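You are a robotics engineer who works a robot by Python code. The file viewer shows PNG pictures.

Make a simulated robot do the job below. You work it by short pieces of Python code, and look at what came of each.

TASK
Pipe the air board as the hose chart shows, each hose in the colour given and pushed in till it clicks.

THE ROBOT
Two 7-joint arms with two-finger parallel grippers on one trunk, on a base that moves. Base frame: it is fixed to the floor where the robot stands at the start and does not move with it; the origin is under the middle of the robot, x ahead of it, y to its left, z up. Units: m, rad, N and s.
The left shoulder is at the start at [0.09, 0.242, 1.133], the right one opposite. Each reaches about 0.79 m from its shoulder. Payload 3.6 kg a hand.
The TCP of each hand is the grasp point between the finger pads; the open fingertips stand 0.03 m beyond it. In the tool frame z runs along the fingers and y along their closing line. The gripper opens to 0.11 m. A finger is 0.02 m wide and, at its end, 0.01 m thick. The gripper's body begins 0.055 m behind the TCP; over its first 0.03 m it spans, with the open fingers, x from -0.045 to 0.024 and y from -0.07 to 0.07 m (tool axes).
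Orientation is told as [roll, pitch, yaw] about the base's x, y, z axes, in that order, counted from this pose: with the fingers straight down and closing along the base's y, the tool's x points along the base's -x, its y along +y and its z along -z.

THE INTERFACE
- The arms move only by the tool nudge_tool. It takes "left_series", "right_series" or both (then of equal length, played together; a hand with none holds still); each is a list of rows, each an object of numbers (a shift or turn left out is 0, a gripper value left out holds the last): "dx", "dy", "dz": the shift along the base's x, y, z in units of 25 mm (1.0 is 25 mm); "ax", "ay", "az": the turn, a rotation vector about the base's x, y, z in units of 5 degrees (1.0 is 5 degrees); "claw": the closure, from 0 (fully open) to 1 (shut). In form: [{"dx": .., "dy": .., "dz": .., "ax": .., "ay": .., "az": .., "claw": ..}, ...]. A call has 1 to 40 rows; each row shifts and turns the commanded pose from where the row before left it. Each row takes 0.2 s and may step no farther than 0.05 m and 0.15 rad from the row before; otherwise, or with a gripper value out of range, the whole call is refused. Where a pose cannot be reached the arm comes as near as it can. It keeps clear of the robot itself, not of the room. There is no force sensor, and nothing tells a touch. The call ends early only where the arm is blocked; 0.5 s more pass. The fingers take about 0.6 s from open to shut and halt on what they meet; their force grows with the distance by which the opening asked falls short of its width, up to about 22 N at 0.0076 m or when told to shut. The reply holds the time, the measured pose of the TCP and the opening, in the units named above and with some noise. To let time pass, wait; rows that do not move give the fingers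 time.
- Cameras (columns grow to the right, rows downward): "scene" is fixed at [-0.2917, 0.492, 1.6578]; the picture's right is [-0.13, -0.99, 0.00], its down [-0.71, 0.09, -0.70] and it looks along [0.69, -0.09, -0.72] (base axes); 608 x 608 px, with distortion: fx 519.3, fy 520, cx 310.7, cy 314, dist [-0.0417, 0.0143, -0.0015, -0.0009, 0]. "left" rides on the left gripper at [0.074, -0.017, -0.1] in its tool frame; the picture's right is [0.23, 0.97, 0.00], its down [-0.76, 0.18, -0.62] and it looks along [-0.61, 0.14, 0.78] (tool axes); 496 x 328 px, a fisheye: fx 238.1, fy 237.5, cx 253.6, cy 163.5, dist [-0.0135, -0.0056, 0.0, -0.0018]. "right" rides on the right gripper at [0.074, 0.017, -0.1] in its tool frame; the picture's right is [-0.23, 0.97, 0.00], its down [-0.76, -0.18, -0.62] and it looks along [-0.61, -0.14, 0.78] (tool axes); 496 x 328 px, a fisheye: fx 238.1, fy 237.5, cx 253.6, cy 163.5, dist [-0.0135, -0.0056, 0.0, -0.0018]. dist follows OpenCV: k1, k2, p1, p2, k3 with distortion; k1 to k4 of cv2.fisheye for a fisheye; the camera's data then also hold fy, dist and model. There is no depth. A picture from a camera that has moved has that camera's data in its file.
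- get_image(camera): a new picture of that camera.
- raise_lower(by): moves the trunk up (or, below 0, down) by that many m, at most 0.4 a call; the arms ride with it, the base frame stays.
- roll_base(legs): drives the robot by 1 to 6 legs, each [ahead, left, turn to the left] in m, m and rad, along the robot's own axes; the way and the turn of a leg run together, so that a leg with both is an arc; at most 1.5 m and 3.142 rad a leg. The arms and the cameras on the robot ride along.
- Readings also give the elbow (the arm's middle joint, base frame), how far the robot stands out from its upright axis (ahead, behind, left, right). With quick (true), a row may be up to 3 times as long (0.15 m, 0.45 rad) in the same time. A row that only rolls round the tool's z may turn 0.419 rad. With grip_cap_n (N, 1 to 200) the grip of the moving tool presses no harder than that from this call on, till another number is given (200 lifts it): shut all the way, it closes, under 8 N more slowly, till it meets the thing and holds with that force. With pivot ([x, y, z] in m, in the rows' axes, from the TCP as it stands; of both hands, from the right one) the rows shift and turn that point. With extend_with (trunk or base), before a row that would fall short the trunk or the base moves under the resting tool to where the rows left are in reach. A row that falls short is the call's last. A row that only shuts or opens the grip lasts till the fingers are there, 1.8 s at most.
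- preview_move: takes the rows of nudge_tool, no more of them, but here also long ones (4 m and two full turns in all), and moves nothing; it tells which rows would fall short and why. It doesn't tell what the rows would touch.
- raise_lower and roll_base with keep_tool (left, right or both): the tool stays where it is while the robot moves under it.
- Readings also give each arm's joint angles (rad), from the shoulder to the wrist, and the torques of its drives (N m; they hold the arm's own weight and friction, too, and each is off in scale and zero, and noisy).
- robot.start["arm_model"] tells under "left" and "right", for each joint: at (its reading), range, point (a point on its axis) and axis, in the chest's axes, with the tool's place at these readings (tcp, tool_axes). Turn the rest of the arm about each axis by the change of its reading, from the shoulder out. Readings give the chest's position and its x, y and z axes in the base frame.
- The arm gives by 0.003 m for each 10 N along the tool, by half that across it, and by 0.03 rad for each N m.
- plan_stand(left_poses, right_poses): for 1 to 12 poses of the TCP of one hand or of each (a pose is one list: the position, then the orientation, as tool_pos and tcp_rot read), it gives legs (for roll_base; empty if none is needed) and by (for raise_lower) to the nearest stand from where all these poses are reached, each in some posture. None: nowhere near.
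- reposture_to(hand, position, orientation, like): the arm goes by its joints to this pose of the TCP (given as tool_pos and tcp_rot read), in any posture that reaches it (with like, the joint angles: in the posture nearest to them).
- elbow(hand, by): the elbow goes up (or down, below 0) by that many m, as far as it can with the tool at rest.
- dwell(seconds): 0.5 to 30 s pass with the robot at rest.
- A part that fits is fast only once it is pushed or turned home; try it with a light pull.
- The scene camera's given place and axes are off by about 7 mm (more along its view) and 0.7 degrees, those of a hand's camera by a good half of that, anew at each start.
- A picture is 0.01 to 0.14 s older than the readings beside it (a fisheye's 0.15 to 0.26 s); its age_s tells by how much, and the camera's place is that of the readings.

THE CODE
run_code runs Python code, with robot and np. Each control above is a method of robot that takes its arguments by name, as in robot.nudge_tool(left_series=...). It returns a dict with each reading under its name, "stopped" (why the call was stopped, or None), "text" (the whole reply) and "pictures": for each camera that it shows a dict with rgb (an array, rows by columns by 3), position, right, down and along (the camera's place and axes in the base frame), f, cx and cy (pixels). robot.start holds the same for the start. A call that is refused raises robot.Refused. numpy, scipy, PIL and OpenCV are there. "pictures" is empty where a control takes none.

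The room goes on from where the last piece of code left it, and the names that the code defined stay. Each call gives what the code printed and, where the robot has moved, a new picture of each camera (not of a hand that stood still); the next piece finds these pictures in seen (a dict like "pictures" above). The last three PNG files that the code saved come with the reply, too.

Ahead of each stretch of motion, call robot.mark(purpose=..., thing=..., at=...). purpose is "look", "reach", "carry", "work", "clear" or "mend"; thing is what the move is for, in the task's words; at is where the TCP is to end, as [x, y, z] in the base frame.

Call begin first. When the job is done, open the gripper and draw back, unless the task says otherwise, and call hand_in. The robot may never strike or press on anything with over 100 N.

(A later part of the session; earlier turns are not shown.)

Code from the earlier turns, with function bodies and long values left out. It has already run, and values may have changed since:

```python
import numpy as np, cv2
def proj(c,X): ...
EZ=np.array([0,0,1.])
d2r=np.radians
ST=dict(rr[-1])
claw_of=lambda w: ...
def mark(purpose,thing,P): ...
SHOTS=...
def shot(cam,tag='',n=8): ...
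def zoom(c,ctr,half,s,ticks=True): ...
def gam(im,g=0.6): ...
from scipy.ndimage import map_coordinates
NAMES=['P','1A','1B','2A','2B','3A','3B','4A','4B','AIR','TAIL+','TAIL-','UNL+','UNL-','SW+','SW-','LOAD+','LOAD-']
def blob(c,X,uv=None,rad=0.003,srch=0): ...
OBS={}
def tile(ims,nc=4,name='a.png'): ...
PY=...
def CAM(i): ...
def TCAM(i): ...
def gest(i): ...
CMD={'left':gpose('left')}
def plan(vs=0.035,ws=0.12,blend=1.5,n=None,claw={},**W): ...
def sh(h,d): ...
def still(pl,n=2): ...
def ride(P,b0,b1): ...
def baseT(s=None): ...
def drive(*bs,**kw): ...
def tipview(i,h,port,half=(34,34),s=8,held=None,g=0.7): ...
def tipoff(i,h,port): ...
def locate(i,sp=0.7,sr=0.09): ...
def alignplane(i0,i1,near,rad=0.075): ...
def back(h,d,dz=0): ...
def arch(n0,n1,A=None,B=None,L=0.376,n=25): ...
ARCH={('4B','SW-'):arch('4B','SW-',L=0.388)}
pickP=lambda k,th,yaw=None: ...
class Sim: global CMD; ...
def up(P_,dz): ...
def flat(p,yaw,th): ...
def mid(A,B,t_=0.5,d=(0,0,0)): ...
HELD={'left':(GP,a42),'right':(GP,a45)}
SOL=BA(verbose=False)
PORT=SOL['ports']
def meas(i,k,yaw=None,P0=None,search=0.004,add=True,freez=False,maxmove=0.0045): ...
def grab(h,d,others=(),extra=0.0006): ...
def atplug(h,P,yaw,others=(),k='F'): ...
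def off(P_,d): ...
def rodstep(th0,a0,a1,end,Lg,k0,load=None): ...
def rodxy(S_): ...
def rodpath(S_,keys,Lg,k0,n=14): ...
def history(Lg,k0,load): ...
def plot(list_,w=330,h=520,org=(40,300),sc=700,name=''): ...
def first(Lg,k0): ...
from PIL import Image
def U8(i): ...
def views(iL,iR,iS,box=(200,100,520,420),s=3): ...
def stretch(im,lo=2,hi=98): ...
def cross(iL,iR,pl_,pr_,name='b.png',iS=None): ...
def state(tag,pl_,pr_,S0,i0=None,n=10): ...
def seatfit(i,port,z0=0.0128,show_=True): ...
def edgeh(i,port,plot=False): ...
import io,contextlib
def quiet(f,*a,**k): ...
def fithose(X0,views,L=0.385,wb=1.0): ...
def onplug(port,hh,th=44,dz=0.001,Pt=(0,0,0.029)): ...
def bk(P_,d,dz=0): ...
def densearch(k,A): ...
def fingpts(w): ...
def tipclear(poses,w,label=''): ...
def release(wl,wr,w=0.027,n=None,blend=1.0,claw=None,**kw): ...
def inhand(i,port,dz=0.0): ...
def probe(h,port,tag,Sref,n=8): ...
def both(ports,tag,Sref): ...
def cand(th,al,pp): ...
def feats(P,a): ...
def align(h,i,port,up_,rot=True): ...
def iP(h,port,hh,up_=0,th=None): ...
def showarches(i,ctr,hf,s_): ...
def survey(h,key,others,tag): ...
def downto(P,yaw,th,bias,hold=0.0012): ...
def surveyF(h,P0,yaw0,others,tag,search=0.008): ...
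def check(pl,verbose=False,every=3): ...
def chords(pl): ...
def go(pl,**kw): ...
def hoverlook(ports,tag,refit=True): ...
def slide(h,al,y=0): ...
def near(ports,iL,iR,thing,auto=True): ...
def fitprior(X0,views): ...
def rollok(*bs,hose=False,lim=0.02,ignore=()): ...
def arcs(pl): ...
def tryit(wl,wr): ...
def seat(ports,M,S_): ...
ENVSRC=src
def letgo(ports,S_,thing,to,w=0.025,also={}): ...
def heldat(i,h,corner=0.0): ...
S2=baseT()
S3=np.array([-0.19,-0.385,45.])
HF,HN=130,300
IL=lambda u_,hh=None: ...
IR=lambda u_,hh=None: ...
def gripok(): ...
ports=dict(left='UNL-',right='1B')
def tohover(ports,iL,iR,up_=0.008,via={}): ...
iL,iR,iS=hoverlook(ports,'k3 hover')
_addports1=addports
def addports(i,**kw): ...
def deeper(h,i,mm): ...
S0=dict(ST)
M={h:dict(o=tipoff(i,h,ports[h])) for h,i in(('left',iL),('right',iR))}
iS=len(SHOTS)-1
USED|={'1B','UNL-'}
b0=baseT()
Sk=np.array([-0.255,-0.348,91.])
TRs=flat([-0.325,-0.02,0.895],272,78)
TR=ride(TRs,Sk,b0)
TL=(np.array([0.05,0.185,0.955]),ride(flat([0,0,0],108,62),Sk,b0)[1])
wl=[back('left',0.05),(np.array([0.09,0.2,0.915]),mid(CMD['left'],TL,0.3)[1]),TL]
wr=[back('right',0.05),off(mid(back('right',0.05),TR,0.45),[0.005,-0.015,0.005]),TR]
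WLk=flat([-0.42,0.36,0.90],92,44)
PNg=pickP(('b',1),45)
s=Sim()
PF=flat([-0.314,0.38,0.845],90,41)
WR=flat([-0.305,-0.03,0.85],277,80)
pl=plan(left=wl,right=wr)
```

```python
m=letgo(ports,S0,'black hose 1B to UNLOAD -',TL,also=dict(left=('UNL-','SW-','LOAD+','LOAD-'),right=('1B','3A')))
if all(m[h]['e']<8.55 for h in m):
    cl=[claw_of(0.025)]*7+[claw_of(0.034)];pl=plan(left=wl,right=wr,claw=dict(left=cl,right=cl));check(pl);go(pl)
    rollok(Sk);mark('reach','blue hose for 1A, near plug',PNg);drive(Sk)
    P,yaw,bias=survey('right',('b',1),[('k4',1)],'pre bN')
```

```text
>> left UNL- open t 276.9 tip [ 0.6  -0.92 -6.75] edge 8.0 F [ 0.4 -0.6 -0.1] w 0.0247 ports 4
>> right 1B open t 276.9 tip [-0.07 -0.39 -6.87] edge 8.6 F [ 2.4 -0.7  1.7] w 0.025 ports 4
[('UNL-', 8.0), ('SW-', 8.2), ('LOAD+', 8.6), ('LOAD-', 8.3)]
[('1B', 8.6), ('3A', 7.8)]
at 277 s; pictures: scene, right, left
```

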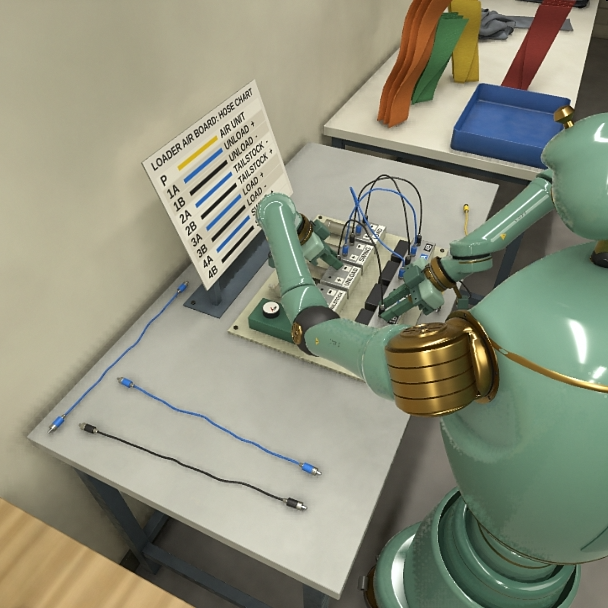

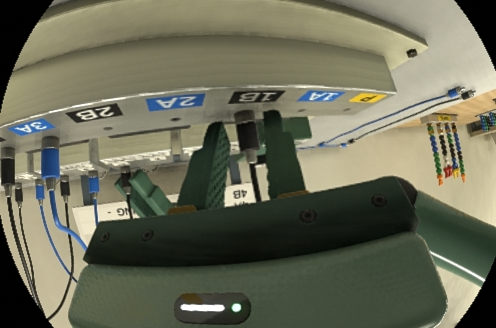

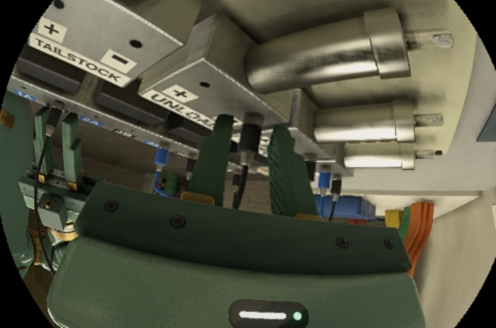

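```python
def profile(i,port,ch=0):
    c=CAM(i);v=(c['position']-PORT[port])*[1,1,0];v/=np.linalg.norm(v);y=np.cross(EZ,v);zs=np.arange(-0.006,0.036,0.0001);g=c['rgb'].astype(float);prof=0
    for az in(-20,-10,0,10,20):
        n=v*np.cos(d2r(az))+y*np.sin(d2r(az));q=proj(c,PORT[port]+n*0.0064+np.outer(zs,EZ));prof=prof+map_coordinates(g[...,ch],[q[:,1],q[:,0]],order=3)/5
    return zs,prof
def plotprof(items,name='a.png'):
    im=np.full((600,1300,3),255,np.uint8);cols=[(255,0,0),(0,160,0),(0,0,255),(200,120,0),(150,0,150),(0,150,150),(0,0,0),(120,120,120)]
    for z in range(-6,36,2): x=int((z+6)*30);cv2.line(im,(x,0),(x,600),(225,225,225),1);cv2.putText(im,str(z),(x+2,590),0,0.45,(0,0,0),1)
    for k,(i,p_) in enumerate(items):
        zs,pr=profile(i,p_);pts=np.c_[(zs*1e3+6)*30,560-pr*3].astype(np.int32);cv2.polylines(im,[pts],False,cols[k%8],1,cv2.LINE_AA);cv2.putText(im,'%d %s %s'%(i,p_,SHOTS[i]['tag']),(1000,20+18*k),0,0.5,cols[k%8],1)
    Image.fromarray(im).save(name)
idx=[i for i in range(214,len(SHOTS)) if SHOTS[i]['cam']=='right'];print([(i,SHOTS[i]['tag']) for i in idx])
shot('right','open2',24);i=len(SHOTS)-1;addports(i);locate(i);idx=idx[2:]+[i]
for i in idx: alignplane(214,i,'1B');print(i,SHOTS[i]['tag'],edgeh(i,'1B'),edgeh(i,'3A'))
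plotprof([(i,'1B') for i in idx]+[(174,'3B'),(174,'4B'),(125,'4B')])
tile([gam(zoom(CAM(i),proj(CAM(i),PORT['1B']+[0,0,0.004])[0],(18,20),12)[0],0.7) for i in idx],4,'b.png')
```

```text
[(214, 'k3 hover'), (217, 'in'), (219, 'home'), (221, 'light pull'), (224, 'open')]
shot 225 right open2
shot 225 ports ['P', '1A', '2A', '2B']
  located 225 [ 0.15  0.14 -0.34 -0.01 -0.11 -0.03] rms px 0.19
  aligned 219 [ 0.35  0.24  0.1   0.09 -0.02 -0.02] n 33140 corr 0.92
219 home (np.float64(8.0), 14) (np.float64(7.7), 12)
  aligned 221 [-0.23  0.14  0.33 -0.38 -0.05 -0.03] n 31946 corr 0.93
221 light pull (np.float64(8.1), 15) (np.float64(7.6), 13)
  aligned 224 [-0.26 -0.15 -0.13 -0.1   0.01 -0.05] n 33617 corr 0.94
224 open (np.float64(8.6), 16) (np.float64(7.7), 14)
  aligned 225 [-0.27 -0.14 -0.13 -0.1   0.01 -0.05] n 33617 corr 0.94
225 open2 (np.float64(8.5), 16) (np.float64(7.7), 14)
at 277 s; pictures: a.png, b.png
```

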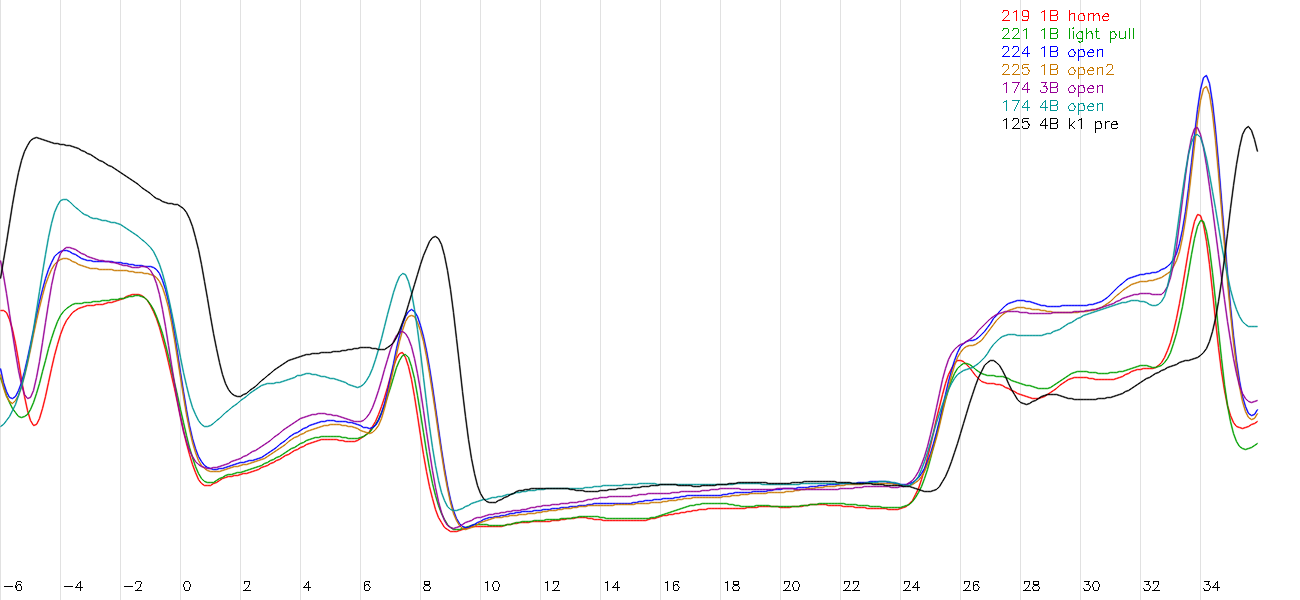

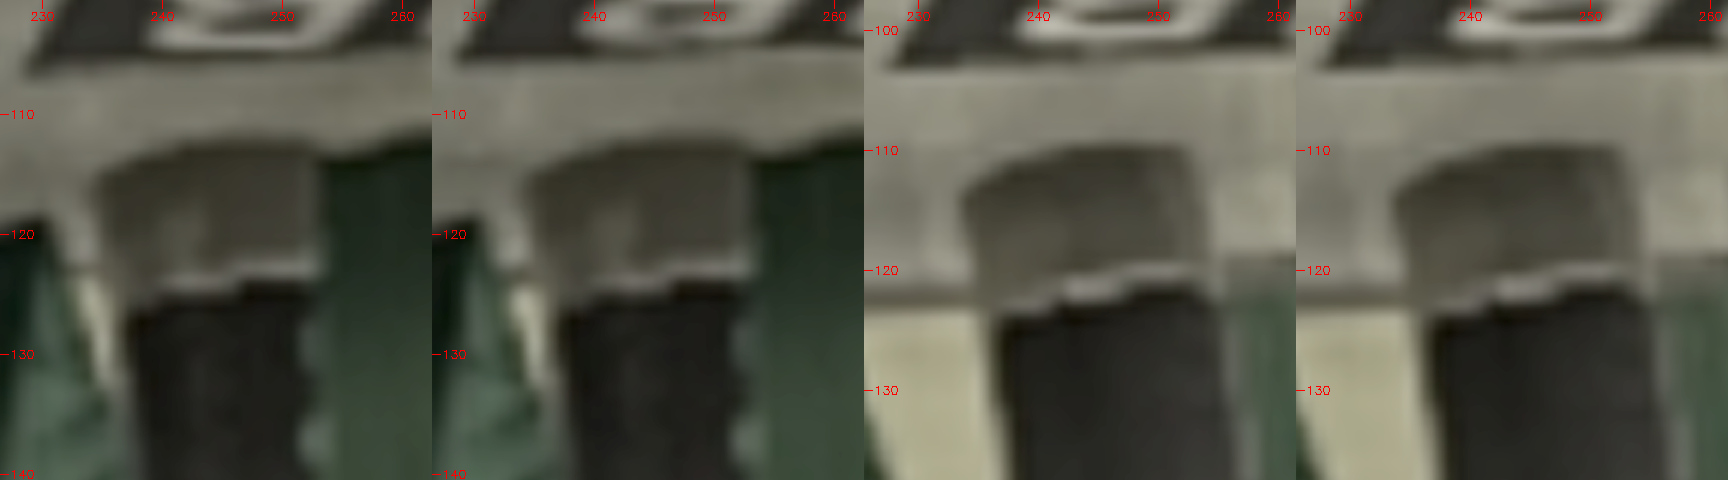

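```python
cl=[claw_of(0.025)]*7+[claw_of(0.034)];wl=[back('left',0.05),(np.array([0.09,0.2,0.915]),mid(CMD['left'],TL,0.3)[1]),TL]
pl=plan(left=wl,right=wr,claw=dict(left=cl,right=cl));check(pl);go(pl)
rollok(Sk);mark('reach','blue hose for 1A, near plug',PNg);drive(Sk)
P,yaw,bias=survey('right',('b',1),[('k4',1)],'pre bN')
```

```text
left rows 17 bad [] min margin 0.32 max d 0.546 end q [ 1.21  0.64 -0.77  1.94  1.75 -2.53 -1.03] elbow [-0.25  0.13  1.01]
right rows 17 bad [] min margin 0.33 max d 0.417 end q [ 2.18 -0.07 -2.01  1.81 -1.33  1.23 -1.92] elbow [ 0.22 -0.26  1.24]
left err mm [0.2 3.7 7.1] deg [0.95 0.41 0.8 ] w 0.0336
right err mm [-3.3 -0.6 -1.3] deg [ 0.91 -1.74  0.01] w 0.0338
roll |
[[0.01009648481185989, 0.08393183627096236, 0.8027902967864845]]
left G [-0.5022  0.2273  0.9621] z [-0.161  0.451 -0.878] x [-0.264  0.837  0.479] w 0.0336 q [ 1.29  0.67 -0.86  1.93  1.76 -2.47 -1.02] el [-0.68 -0.02  1.03]
right G [-0.3237 -0.018   0.8939] z [ 0.014 -0.177 -0.984] x [ 0.021 -0.984  0.177] w 0.0338 q [ 2.04 -0.03 -1.87  1.83 -1.59  1.41 -1.86] el [-0.06  0.05  1.21]
base [-0.2578 -0.3453 90.1278] chest [-0.26  -0.276  1.136] t 283.4
shot 226 right pre bN
shot 226 ports ['P', '1A', '2B', 'TAIL-', 'UNL+']
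226 ('b', 1) [-0.3296  0.0017  0.8067] yaw 267.5 rms 12.7 moved [ 0.3 -0.1  0. ] 
226 ('k4', 1) [-0.3983 -0.0021  0.8067] yaw 274.1 rms 12.3 moved [ 0.7 -0.3  0. ] 
  located 226 [ 0.29  1.01 -0.06 -0.07  0.03 -0.01] rms px 0.10
226 ('b', 1) [-0.33    0.0019  0.8067] yaw 267.4 rms 12.6 moved [-0.1  0.1  0. ] 
est-cmd [-2.4 -1.2 -1.3]
at 283 s; pictures: scene, right, left, a.png
```

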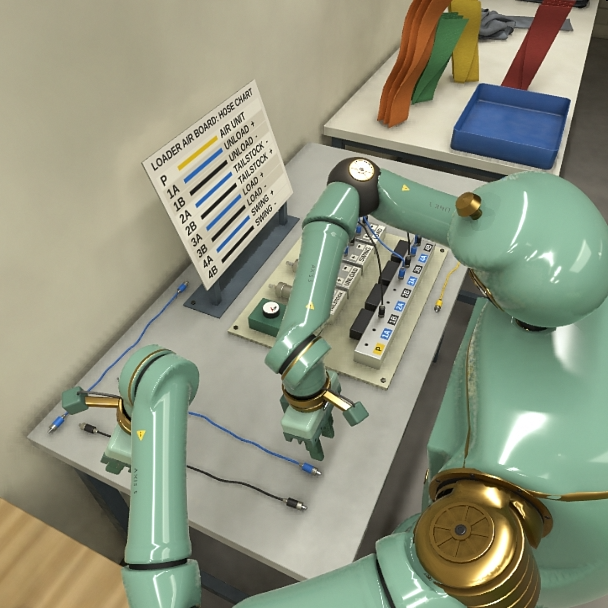

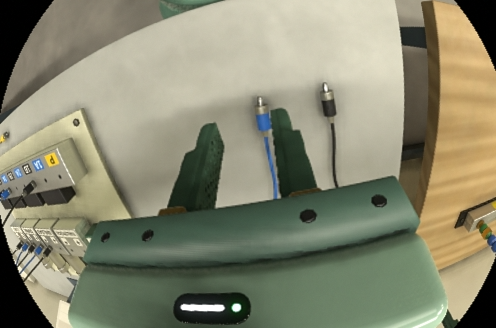

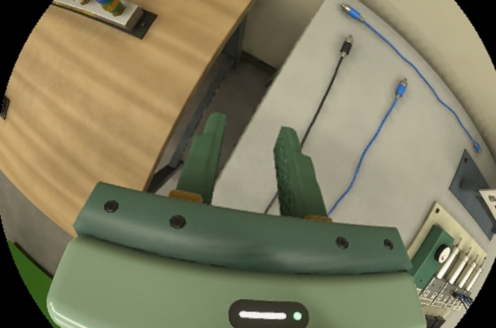

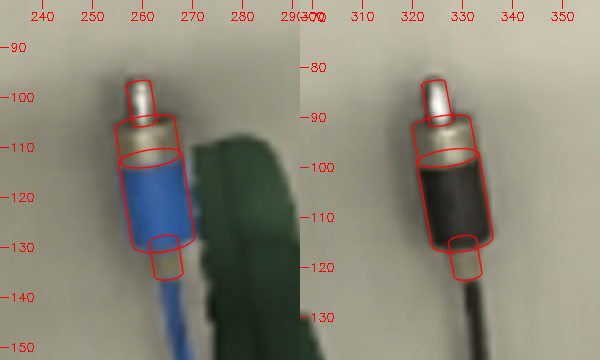

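```python
tg=downto(P,yaw,45,np.array([-0.002,-0.0012,-0.0015]),hold=0.0015);WLk=flat([-0.47,0.37,0.90],92,44)
s=Sim();s.arms(left=[WLk],right=[up(tg,0.025),tg]);pl=plan(left=[WLk],right=[up(tg,0.025),tg],blend=0.6);check(pl);go(still(pl))
d=atplug('right',P,yaw,[('k4',1)])
```

```text
left rows 8 bad [] mg 0.45 d 0.480 |J6| 1.51 q [ 1.16  0.49 -0.85  1.5   0.88 -1.51 -1.95] el [-0.63 -0.01  0.98]
    right rows 8 bad [] mg 0.32 d 0.537 |J6| 1.43 q [ 1.58 -0.08 -1.88  1.14 -1.45  1.82 -2.57] el [-0.07  0.05  1.06]
arms | L-R 56 @4
left rows 8 bad [] min margin 0.45 max d 0.480 end q [ 1.16  0.49 -0.85  1.5   0.88 -1.51 -1.95] elbow [-0.63 -0.01  0.98]
right rows 8 bad [] min margin 0.32 max d 0.537 end q [ 1.58 -0.08 -1.88  1.14 -1.45  1.82 -2.57] elbow [-0.07  0.05  1.06]
left err mm [-2.4  3.9  7.7] deg [0.57 0.26 0.99] w 0.0336
right err mm [-3.5 -3.4 -0.5] deg [ 1.7  -0.86  0.48] w 0.0338
shot 227 right at F
shot 227 ports ['P']
227 ('k4', 1) [-0.3983 -0.0021  0.8067] yaw 274.5 rms 16.2 moved [ 0.7 -0.4  0. ] 
227 tmp [-0.3294  0.0014  0.8067] yaw 267.6 rms 13.8 moved [ 0.6 -0.5  0. ] 
  located 227 [ 0.72  0.87 -0.32 -0.04  0.    0.02] rms px 0.07
227 F [-0.33    0.0018  0.8067] yaw 267.5 rms 13.8 moved [ 0.  -0.1  0. ] 
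plug - grasp point mm [ 2.4  0.7 -1.8] corner height mm 2.73 yaw diff -1.1 est-cmd [-4.3 -2.  -1.2]
at 286 s; pictures: scene, right, left, a.png
```

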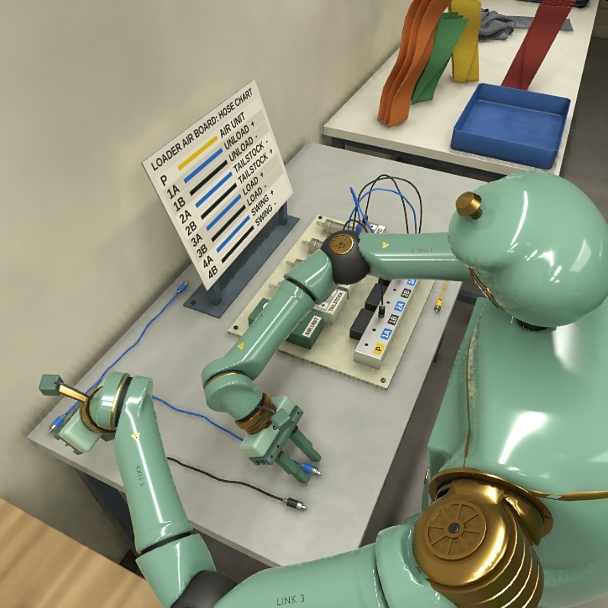

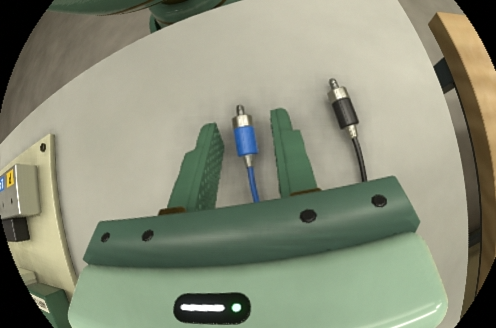

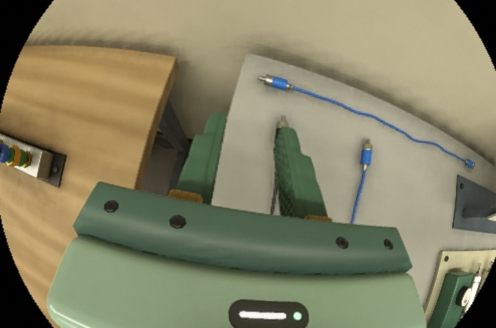

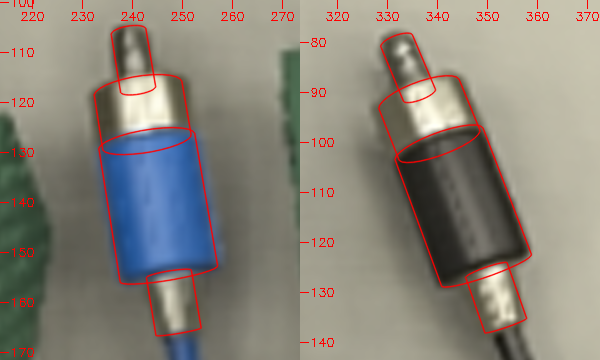

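```python
grab('right',d,[('k4',1)],extra=0.0013)
shot('left','view bb',12);ibb=len(SHOTS)-1;out=[meas(ibb,k) for k in(('b',0),('bb',0),('bb',1))];locate(ibb)
PF=flat([-0.312,0.382,0.842],90,41);WR=flat([-0.305,-0.028,0.85],275,80)
wr=[up(CMD['right'],0.02),WR,off(WR,[0,0.001,0])];wl=[off(CMD['left'],[0.02,0,-0.005]),off(PF,[-0.08,0,0.02]),PF]
s=Sim();s.arms(right=wr,left=wl);pl=plan(right=wr,left=wl);check(pl)
```

```text
right err mm [-1.1 -2.9 -1. ] deg [ 1.65 -0.82  0.55] w 0.0125
shot 228 right closed
shot 228 ports ['P']
228 ('k4', 1) [-0.3979 -0.0025  0.8067] yaw 274.3 rms 16.4 moved [ 1.1 -0.8  0. ] 
  located 228 [ 1.17  0.38 -0.06 -0.01  0.04  0.1 ] rms px 0.07
shot 228 in hand P [-1.95  0.36 27.67] theta 46.6 side 0.0 rms 17.4
   corner height mm -0.73 tip y 0.36
shot 229 left view bb
229 ('b', 0) [-0.3158  0.4196  0.8067] yaw 86.1 rms 8.9 moved [-1.6  0.4  0. ] 
229 ('bb', 0) [-0.4482  0.4771  0.8067] yaw 179.6 rms 11.7 moved [0.2 0.2 0. ] 
229 ('bb', 1) [-0.0302  0.4754  0.8067] yaw 1.4 rms 5.4 moved [0.2 0.2 0. ] 
  located 229 [ 0.13  0.41 -0.63 -0.02 -0.01 -0.03] rms px 0.34
    right rows 8 bad [] mg 0.32 d 0.531 |J6| 1.38 q [ 1.92  0.01 -1.92  1.9  -1.74  1.38 -1.84] el [-0.04  0.06  1.17]
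    left rows 8 bad [] mg 0.51 d 0.532 |J6| 1.35 q [ 1.17  0.11 -1.02  1.18  0.55 -1.35 -1.81] el [-0.51  0.01  0.97]
arms | rtor 52 @7, L-R 30 @2
right rows 8 bad [] min margin 0.32 max d 0.531 end q [ 1.92  0.01 -1.92  1.9  -1.74  1.38 -1.84] elbow [-0.04  0.06  1.17]
left rows 8 bad [] min margin 0.51 max d 0.532 end q [ 1.17  0.11 -1.02  1.18  0.55 -1.35 -1.81] elbow [-0.51  0.01  0.97]
at 288 s; pictures: scene, right, a.png
```

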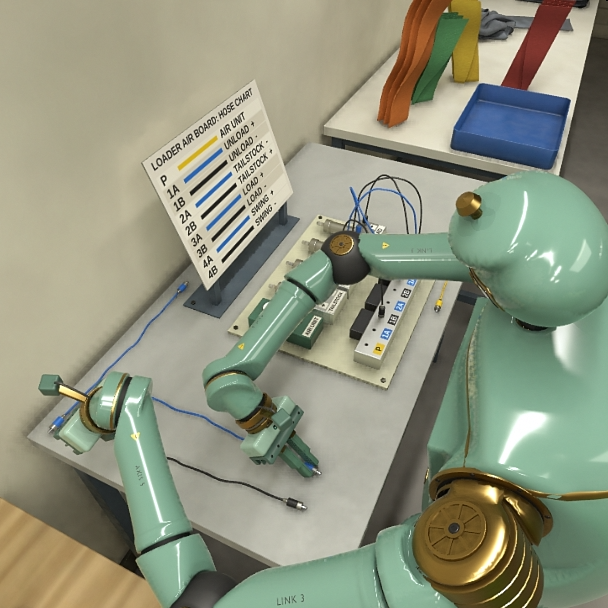

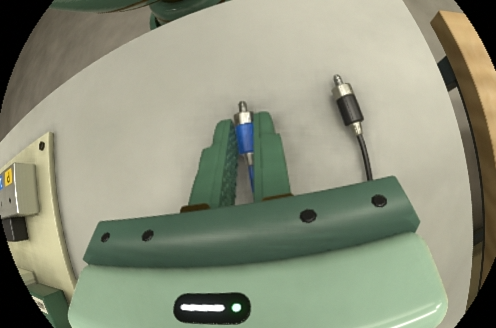

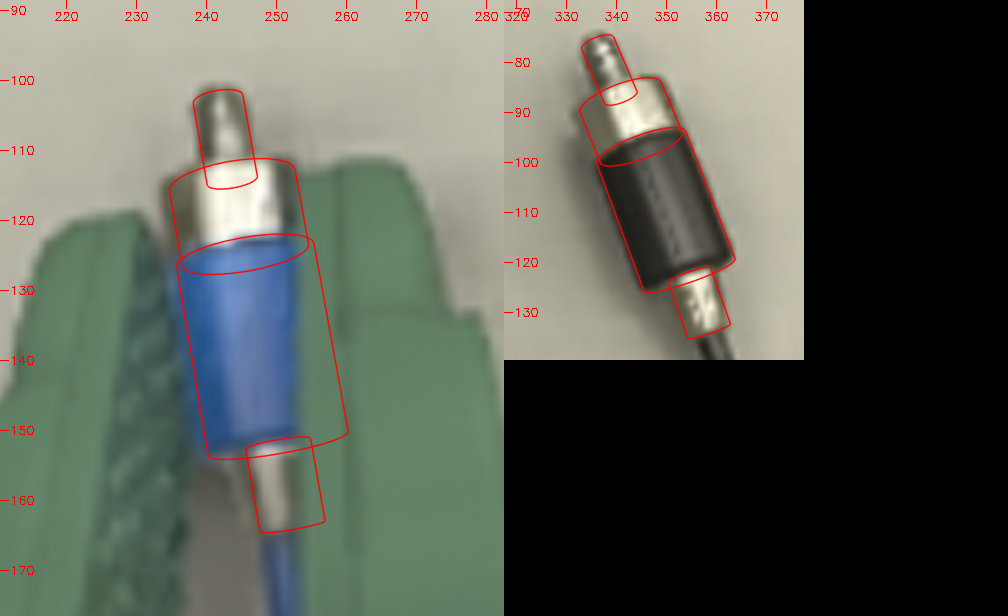

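```python
import inspect, types
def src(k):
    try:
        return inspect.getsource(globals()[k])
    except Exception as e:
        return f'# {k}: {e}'
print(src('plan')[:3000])
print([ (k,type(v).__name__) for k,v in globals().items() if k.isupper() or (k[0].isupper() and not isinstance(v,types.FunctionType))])
```

```text
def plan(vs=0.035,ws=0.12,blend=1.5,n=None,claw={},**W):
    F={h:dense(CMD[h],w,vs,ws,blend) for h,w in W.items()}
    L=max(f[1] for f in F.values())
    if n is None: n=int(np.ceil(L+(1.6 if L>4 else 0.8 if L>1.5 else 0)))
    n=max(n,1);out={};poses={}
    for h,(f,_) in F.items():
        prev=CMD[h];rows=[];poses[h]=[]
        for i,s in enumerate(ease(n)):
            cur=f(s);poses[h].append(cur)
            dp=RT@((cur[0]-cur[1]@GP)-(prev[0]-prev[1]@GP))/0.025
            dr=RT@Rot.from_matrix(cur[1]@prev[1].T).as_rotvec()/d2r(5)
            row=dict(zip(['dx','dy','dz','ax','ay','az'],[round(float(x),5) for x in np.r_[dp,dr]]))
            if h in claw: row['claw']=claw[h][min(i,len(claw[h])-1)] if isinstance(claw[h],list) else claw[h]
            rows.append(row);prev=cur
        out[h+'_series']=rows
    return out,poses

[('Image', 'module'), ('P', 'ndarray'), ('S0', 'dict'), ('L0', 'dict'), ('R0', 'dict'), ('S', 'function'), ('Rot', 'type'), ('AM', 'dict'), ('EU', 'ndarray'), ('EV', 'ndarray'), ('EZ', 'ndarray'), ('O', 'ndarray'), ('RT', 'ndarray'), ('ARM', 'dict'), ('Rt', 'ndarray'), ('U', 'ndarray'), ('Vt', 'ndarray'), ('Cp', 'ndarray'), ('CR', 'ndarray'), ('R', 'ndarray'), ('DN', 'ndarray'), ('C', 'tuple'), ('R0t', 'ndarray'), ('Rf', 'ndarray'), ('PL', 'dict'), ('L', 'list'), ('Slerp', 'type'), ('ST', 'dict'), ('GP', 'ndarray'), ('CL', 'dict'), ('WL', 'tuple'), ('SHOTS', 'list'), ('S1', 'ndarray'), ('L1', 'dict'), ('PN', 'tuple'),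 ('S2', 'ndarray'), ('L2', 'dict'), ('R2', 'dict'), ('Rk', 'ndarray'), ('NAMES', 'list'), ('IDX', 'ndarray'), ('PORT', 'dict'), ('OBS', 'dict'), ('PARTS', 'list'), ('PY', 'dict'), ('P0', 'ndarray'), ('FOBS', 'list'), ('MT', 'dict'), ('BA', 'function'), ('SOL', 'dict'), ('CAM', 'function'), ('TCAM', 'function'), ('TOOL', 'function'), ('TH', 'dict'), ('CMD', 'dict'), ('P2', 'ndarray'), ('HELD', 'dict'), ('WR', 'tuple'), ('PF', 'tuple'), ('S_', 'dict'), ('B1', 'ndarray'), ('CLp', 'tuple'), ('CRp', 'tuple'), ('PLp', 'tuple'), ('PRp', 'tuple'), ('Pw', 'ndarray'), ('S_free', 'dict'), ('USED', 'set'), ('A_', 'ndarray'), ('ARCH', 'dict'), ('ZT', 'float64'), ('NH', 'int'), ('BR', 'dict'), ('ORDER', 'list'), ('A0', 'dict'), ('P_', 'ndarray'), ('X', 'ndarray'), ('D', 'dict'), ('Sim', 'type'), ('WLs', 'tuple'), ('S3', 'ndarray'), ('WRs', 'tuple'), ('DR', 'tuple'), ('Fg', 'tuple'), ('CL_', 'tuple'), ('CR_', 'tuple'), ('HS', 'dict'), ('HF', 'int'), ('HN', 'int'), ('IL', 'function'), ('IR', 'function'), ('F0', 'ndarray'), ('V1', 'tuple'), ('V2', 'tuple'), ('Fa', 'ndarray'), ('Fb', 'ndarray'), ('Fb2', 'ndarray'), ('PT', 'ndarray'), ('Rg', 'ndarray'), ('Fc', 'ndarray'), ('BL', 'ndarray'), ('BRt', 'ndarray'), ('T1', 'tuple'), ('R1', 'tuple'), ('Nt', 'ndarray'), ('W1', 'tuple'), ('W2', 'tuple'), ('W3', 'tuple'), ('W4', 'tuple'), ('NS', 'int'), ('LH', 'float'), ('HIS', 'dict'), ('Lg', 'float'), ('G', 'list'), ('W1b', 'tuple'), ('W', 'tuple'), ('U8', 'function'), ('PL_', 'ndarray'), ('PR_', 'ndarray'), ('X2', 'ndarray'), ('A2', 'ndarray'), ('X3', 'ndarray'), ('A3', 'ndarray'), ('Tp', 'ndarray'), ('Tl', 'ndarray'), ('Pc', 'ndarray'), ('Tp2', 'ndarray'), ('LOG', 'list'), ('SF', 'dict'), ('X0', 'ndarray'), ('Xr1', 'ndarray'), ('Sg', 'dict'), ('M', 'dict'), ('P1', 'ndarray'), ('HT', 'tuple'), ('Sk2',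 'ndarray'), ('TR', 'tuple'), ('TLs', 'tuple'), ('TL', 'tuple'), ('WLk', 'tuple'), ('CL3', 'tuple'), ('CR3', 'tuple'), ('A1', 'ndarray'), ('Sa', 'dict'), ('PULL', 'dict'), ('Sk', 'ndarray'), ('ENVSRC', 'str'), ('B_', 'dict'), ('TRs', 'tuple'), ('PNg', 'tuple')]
at 288 s; pictures: none, as the robot has not moved
```

```python
print({k:len(v) for k,v in pl[0].items()}, [np.round(pl[1][h][-1][0],3) for h in pl[1]], [np.round(CMD[h][0],3) for h in CMD])
print(ST['right_grip_width'],ST['left_grip_width'])
print({k:(np.round(v,3),PY.get(k)) for k,v in SOL['pl'].items()})
check(pl)
mark('reach','blue hose for 1A to UNL+, its far plug',pl[1]['left'][-1])
go(still(pl))
P,yaw,bias=surveyF('left',np.array([-0.314,0.395,SOL['zp']]),88,[('k4',0),('bb',0),('bb',1)],'F b',search=0.02)
print(P,yaw,bias)
```

```text
{'right_series': 8, 'left_series': 8} [array([-0.305, -0.027,  0.85 ]), array([-0.312,  0.382,  0.842])] [array([-0.47,  0.37,  0.9 ]), array([-0.326,  0.004,  0.807])]
0.0125 0.0336
{('b', 0): (array([-0.314,  0.419,  0.807]), 90), ('b', 1): (array([-0.33 ,  0.002,  0.807]), 270), ('bb', 0): (array([-0.448,  0.477,  0.807]), 180), ('bb', 1): (array([-0.03 ,  0.475,  0.807]), 0), ('k1', 0): (array([-0.216,  0.381,  0.807]), 90), ('k1', 1): (array([-0.22 , -0.037,  0.807]), 270), ('k2', 0): (array([-0.274,  0.347,  0.807]), 90), ('k2', 1): (array([-0.264, -0.07 ,  0.807]), 270), ('k3', 0): (array([-0.355,  0.343,  0.807]), 90), ('k3', 1): (array([-0.357, -0.074,  0.807]), 270), ('k4', 0): (array([-0.43 ,  0.415,  0.807]), 92), ('k4', 1): (array([-0.399, -0.002,  0.807]), 275), ('r1', 0): (array([0.438, 0.405, 0.807]), 85), ('r1', 1): (array([ 0.417, -0.012,  0.807]), np.float64(266.47101279264155)), ('r2', 0): (array([0.539, 0.403, 0.807]), 80), ('r2', 1): (array([ 0.474,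 -0.008,  0.807]), np.float64(260.4202257129689)), ('y', 0): (array([ 0.162, -0.096,  0.807]), 185), ('y', 1): (array([ 0.577, -0.065,  0.807]), np.float64(5.825371155895904)), 'tmp': (array([-0.33 ,  0.002,  0.807]), None)}
right rows 8 bad [] min margin 0.32 max d 0.531 end q [ 1.92  0.01 -1.92  1.9  -1.74  1.38 -1.84] elbow [-0.04  0.06  1.17]
left rows 8 bad [] min margin 0.51 max d 0.532 end q [ 1.17  0.11 -1.02  1.18  0.55 -1.35 -1.81] elbow [-0.51  0.01  0.97]
right err mm [-2.1 -2.7 -0.9] deg [ 1.89 -0.23  0.06] w 0.0129
left err mm [-1.1  2.5  7.3] deg [0.62 0.34 0.84] w 0.0336
shot 230 left F b
shot 230 ports []
230 ('k4', 0) [-0.4301  0.4143  0.8067] yaw 94.8 rms 9.0 moved [-0.1 -0.2  0. ] 
230 ('bb', 0) [-0.4484  0.4763  0.8067] yaw 179.8 rms 15.6 moved [ 0.  -0.5  0. ] 
230 ('bb', 1) [-0.0306  0.4751  0.8067] yaw 1.0 rms 7.3 moved [-0.1 -0.1  0. ] 
  located 230 [ 0.17 -0.13 -0.04  0.01 -0.01  0.02] rms px 0.06
230 F [-0.3183  0.3723  0.8067] yaw 89.8 rms 9.6 moved [ -4.3 -22.7   0. ] 
est-cmd [-1.5  2.1  7.1]
[-0.3183  0.3723  0.8067] 89.82070285735516 [-0.0015  0.0021  0.0071]
at 291 s; pictures: scene, right, left, a.png
```

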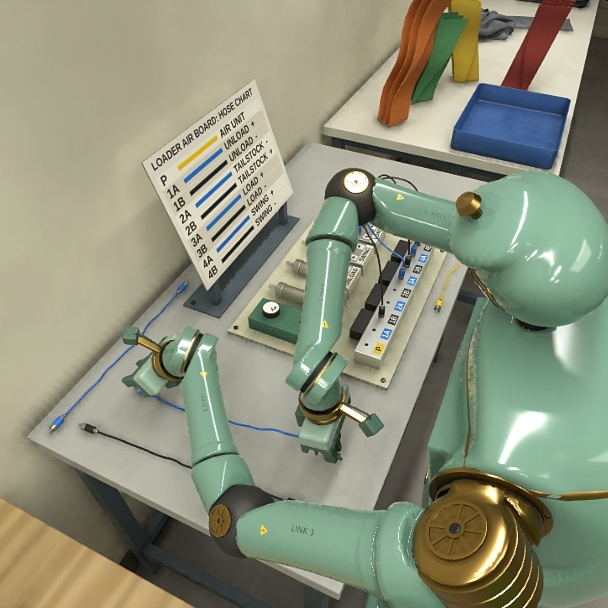

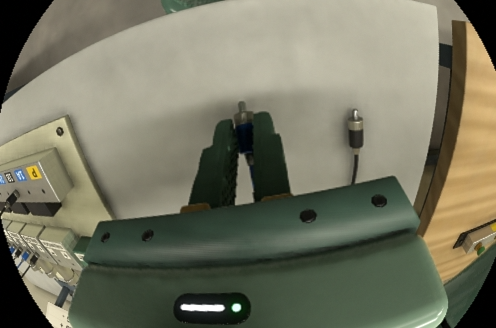

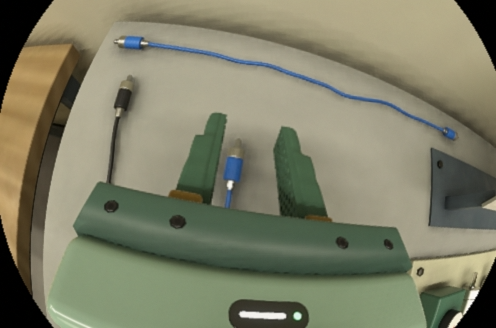

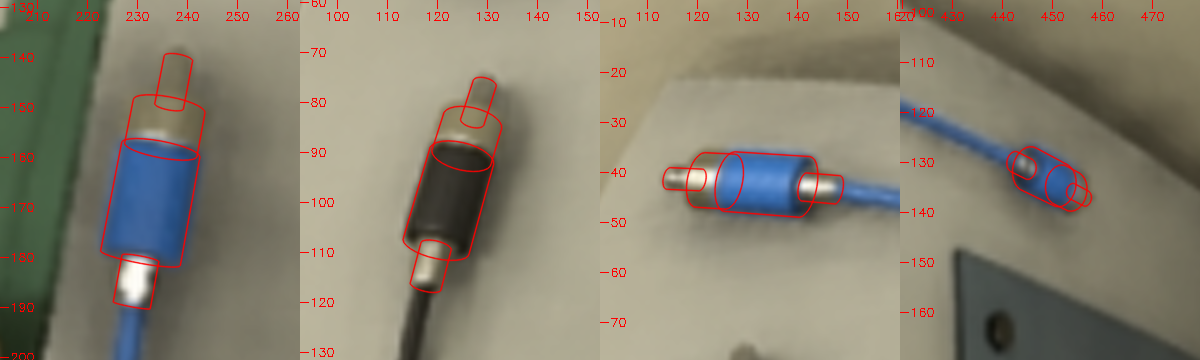

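```python
T_=downto(P,yaw,41,bias);print(T_[0],CMD['left'][0])
pl=plan(left=[up(T_,0.012),T_],vs=0.024,blend=0.8);check(pl);go(still(pl,2))
d=atplug('left',P,yaw,[('k4',0),('bb',0),('bb',1)]);print(d)
```

```text
[-0.3167  0.3701  0.8008] [-0.312  0.382  0.842]
left rows 3 bad [] min margin 0.52 max d 0.532 end q [ 1.09  0.12 -1.02  1.17  0.46 -1.28 -1.81] elbow [-0.52 -0.    0.95]
left err mm [-0.2  2.5  5.2] deg [0.62 0.34 1.02] w 0.0336
shot 231 left at F
shot 231 ports []
231 ('k4', 0) [-0.4295  0.4135  0.8067] yaw 95.0 rms 10.5 moved [ 0.5 -1.   0. ] 
231 ('bb', 0) [-0.447   0.4732  0.8067] yaw 177.5 rms 18.4 moved [ 1.4 -3.7  0. ] NOT USED
231 ('bb', 1) [-0.0333  0.4734  0.8067] yaw 1.6 rms 9.0 moved [-2.8 -1.7  0. ] 
231 tmp [-0.3183  0.3715  0.8067] yaw 90.6 rms 11.8 moved [-0.1 -0.8  0. ] 
  located 231 [ 0.09 -0.53 -0.72  0.03  0.05  0.01] rms px 0.06
231 F [-0.3182  0.3722  0.8067] yaw 90.6 rms 11.6 moved [ 0.  -0.1  0. ] 
plug - grasp point mm [-0.3 -0.5 -1.6] corner height mm 2.13 yaw diff -0.5 est-cmd [-1.2  2.6  7.5]
[-0.0003 -0.0005 -0.0016]
at 292 s; pictures: scene, left, a.png
```

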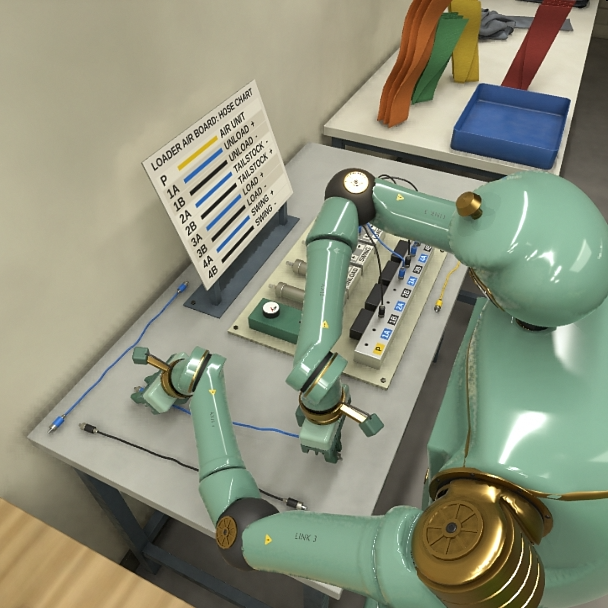

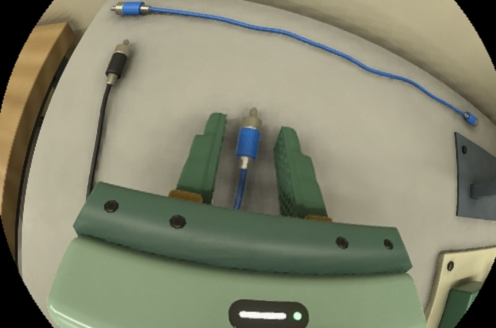

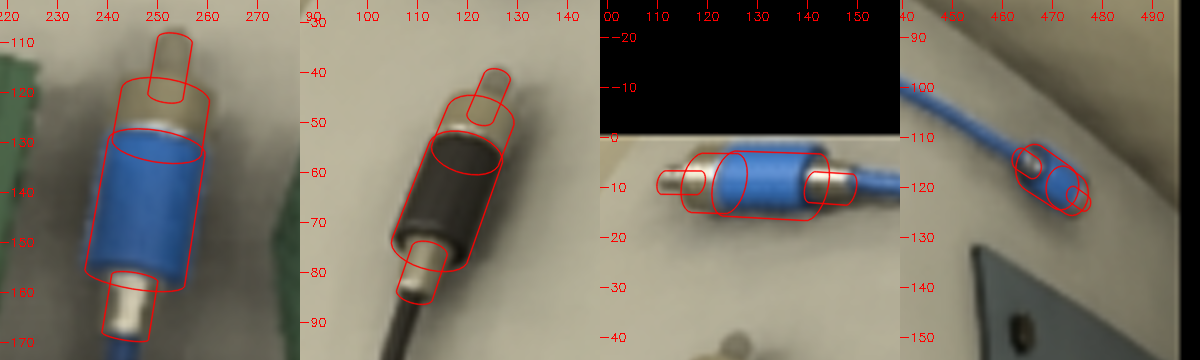

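```python
grab('left',d,[('k4',0),('bb',1)],extra=0.0012)
print(HELD, ST['left_grip_width'], ST['right_grip_width'])
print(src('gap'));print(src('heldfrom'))
```

```text
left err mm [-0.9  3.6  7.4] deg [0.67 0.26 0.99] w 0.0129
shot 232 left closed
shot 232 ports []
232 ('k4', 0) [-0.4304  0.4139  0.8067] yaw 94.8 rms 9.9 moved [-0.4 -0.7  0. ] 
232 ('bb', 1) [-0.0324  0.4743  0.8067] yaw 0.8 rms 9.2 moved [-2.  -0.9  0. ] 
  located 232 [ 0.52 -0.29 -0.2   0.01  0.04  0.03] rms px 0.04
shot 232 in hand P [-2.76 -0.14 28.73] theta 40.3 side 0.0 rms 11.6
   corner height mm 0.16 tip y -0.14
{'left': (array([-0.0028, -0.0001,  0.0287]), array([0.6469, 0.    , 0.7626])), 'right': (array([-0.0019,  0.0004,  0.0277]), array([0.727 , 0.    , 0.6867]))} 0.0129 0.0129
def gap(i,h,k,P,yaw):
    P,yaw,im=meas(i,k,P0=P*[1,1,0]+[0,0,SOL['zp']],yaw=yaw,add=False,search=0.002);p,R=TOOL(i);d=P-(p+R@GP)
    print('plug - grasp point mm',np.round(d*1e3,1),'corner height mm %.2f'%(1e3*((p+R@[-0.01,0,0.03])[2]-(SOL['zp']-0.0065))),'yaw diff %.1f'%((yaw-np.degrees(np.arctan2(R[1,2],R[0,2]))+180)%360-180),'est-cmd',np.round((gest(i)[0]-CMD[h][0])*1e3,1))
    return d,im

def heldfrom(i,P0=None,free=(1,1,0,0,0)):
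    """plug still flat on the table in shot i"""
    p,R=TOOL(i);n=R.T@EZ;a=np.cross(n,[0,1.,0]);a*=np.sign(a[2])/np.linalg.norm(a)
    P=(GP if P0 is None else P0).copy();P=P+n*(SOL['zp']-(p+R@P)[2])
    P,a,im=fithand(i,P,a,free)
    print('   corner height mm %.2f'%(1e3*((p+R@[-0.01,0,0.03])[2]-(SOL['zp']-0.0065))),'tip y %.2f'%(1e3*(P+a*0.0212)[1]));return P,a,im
at 293 s; pictures: scene, left, a.png
```

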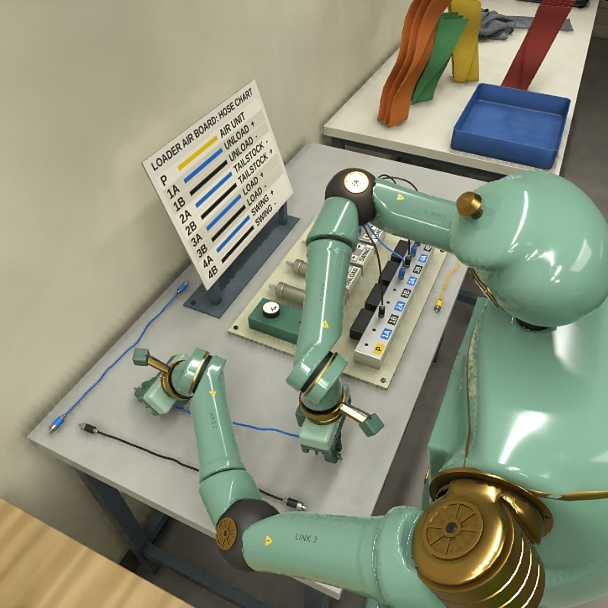

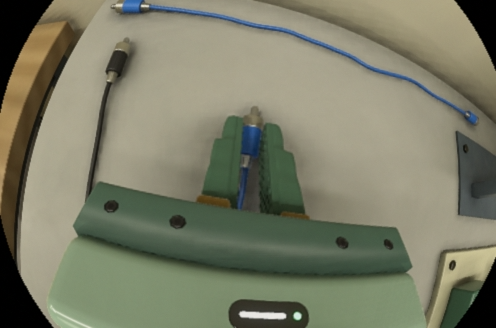

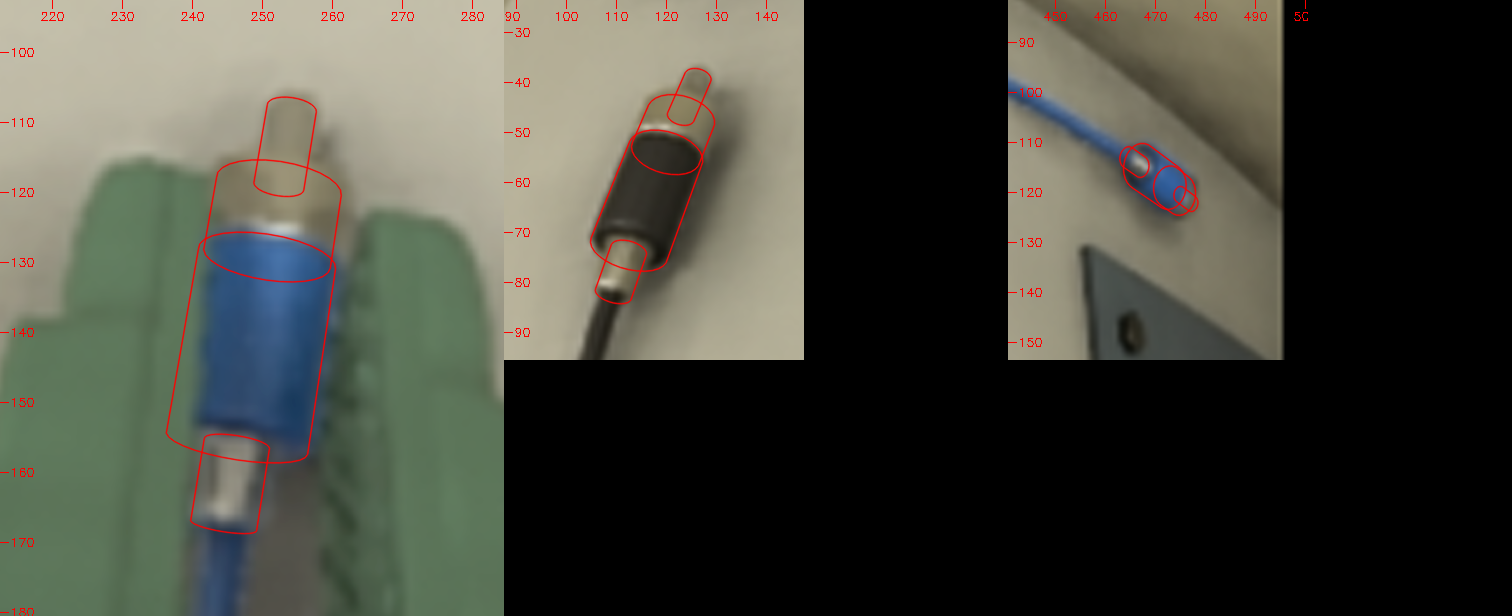

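```python
def desc(P_):
    R=P_[1];z=R[:,2];return np.round(P_[0],3),'head %.0f el %.0f'%(np.degrees(np.arctan2(z[1],z[0]))%360,np.degrees(np.arcsin(z[2]))),'y',np.round(R[:,1],2)
print('S2',S2,'S3',S3,HF,HN)
for k in ['l1','l2','r1','r2','CL_','CR_','wl','wr']:
    if k in globals():
        v=globals()[k]
        try: print(k,[desc(x) for x in v] if isinstance(v,list) else desc(v))
        except Exception as e: print(k,e)
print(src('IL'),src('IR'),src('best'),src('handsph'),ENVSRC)
print(ARCH.keys(),USED)
```

```text
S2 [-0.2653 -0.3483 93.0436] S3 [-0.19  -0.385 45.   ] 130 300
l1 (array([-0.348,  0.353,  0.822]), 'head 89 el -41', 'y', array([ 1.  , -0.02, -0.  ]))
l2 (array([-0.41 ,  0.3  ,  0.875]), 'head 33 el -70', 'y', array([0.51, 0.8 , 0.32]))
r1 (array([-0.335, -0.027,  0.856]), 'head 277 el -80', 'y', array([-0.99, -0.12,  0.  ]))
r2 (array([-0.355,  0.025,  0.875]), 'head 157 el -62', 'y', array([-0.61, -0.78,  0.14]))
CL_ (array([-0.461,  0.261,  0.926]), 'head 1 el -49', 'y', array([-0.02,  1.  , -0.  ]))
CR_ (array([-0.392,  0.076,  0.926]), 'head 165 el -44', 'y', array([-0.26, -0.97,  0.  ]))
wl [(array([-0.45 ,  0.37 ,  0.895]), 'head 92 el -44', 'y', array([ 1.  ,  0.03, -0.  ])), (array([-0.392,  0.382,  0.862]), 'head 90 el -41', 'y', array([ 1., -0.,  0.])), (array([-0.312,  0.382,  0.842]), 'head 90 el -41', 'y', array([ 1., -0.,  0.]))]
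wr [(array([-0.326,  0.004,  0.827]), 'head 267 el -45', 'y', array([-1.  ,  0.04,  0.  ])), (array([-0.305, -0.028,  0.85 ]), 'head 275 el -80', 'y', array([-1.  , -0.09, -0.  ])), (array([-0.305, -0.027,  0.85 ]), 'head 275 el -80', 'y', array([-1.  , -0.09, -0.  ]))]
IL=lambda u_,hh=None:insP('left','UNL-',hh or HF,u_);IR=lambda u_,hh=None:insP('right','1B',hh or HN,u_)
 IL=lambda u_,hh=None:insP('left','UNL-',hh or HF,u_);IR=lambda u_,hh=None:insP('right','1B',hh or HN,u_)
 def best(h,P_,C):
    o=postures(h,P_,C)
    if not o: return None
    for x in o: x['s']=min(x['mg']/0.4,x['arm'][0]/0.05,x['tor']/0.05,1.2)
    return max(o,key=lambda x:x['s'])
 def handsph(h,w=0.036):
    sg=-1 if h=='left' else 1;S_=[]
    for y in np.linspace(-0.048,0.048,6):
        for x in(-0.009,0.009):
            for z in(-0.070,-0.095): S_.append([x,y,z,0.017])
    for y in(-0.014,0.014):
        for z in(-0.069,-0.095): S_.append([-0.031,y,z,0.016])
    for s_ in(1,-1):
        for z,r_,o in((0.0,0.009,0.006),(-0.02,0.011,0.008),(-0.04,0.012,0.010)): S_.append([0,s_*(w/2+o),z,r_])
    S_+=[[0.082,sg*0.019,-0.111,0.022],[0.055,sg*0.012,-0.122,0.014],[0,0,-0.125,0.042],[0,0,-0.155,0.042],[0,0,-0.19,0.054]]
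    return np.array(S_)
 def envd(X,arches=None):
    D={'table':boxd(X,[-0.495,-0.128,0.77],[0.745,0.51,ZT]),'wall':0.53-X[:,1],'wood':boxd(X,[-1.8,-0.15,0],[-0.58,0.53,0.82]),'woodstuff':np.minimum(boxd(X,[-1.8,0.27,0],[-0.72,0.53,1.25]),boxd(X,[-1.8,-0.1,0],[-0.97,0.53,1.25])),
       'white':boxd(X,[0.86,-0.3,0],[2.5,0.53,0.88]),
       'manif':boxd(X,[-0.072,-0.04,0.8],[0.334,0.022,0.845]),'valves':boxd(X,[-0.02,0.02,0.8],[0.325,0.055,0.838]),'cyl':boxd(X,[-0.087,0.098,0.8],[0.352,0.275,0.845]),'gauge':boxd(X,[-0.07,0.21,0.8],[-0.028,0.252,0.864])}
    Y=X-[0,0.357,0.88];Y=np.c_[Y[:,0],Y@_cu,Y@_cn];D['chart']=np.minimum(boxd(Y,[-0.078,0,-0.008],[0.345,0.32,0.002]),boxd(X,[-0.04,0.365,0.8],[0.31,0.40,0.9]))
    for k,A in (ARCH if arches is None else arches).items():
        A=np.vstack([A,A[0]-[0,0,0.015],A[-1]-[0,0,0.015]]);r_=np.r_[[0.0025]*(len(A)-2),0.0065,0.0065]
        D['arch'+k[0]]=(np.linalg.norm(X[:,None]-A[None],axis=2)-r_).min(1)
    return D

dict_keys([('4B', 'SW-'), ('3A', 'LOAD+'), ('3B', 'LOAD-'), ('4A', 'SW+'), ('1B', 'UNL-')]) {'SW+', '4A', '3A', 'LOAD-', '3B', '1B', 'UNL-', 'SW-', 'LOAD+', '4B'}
at 293 s; pictures: none, as the robot has not moved
```

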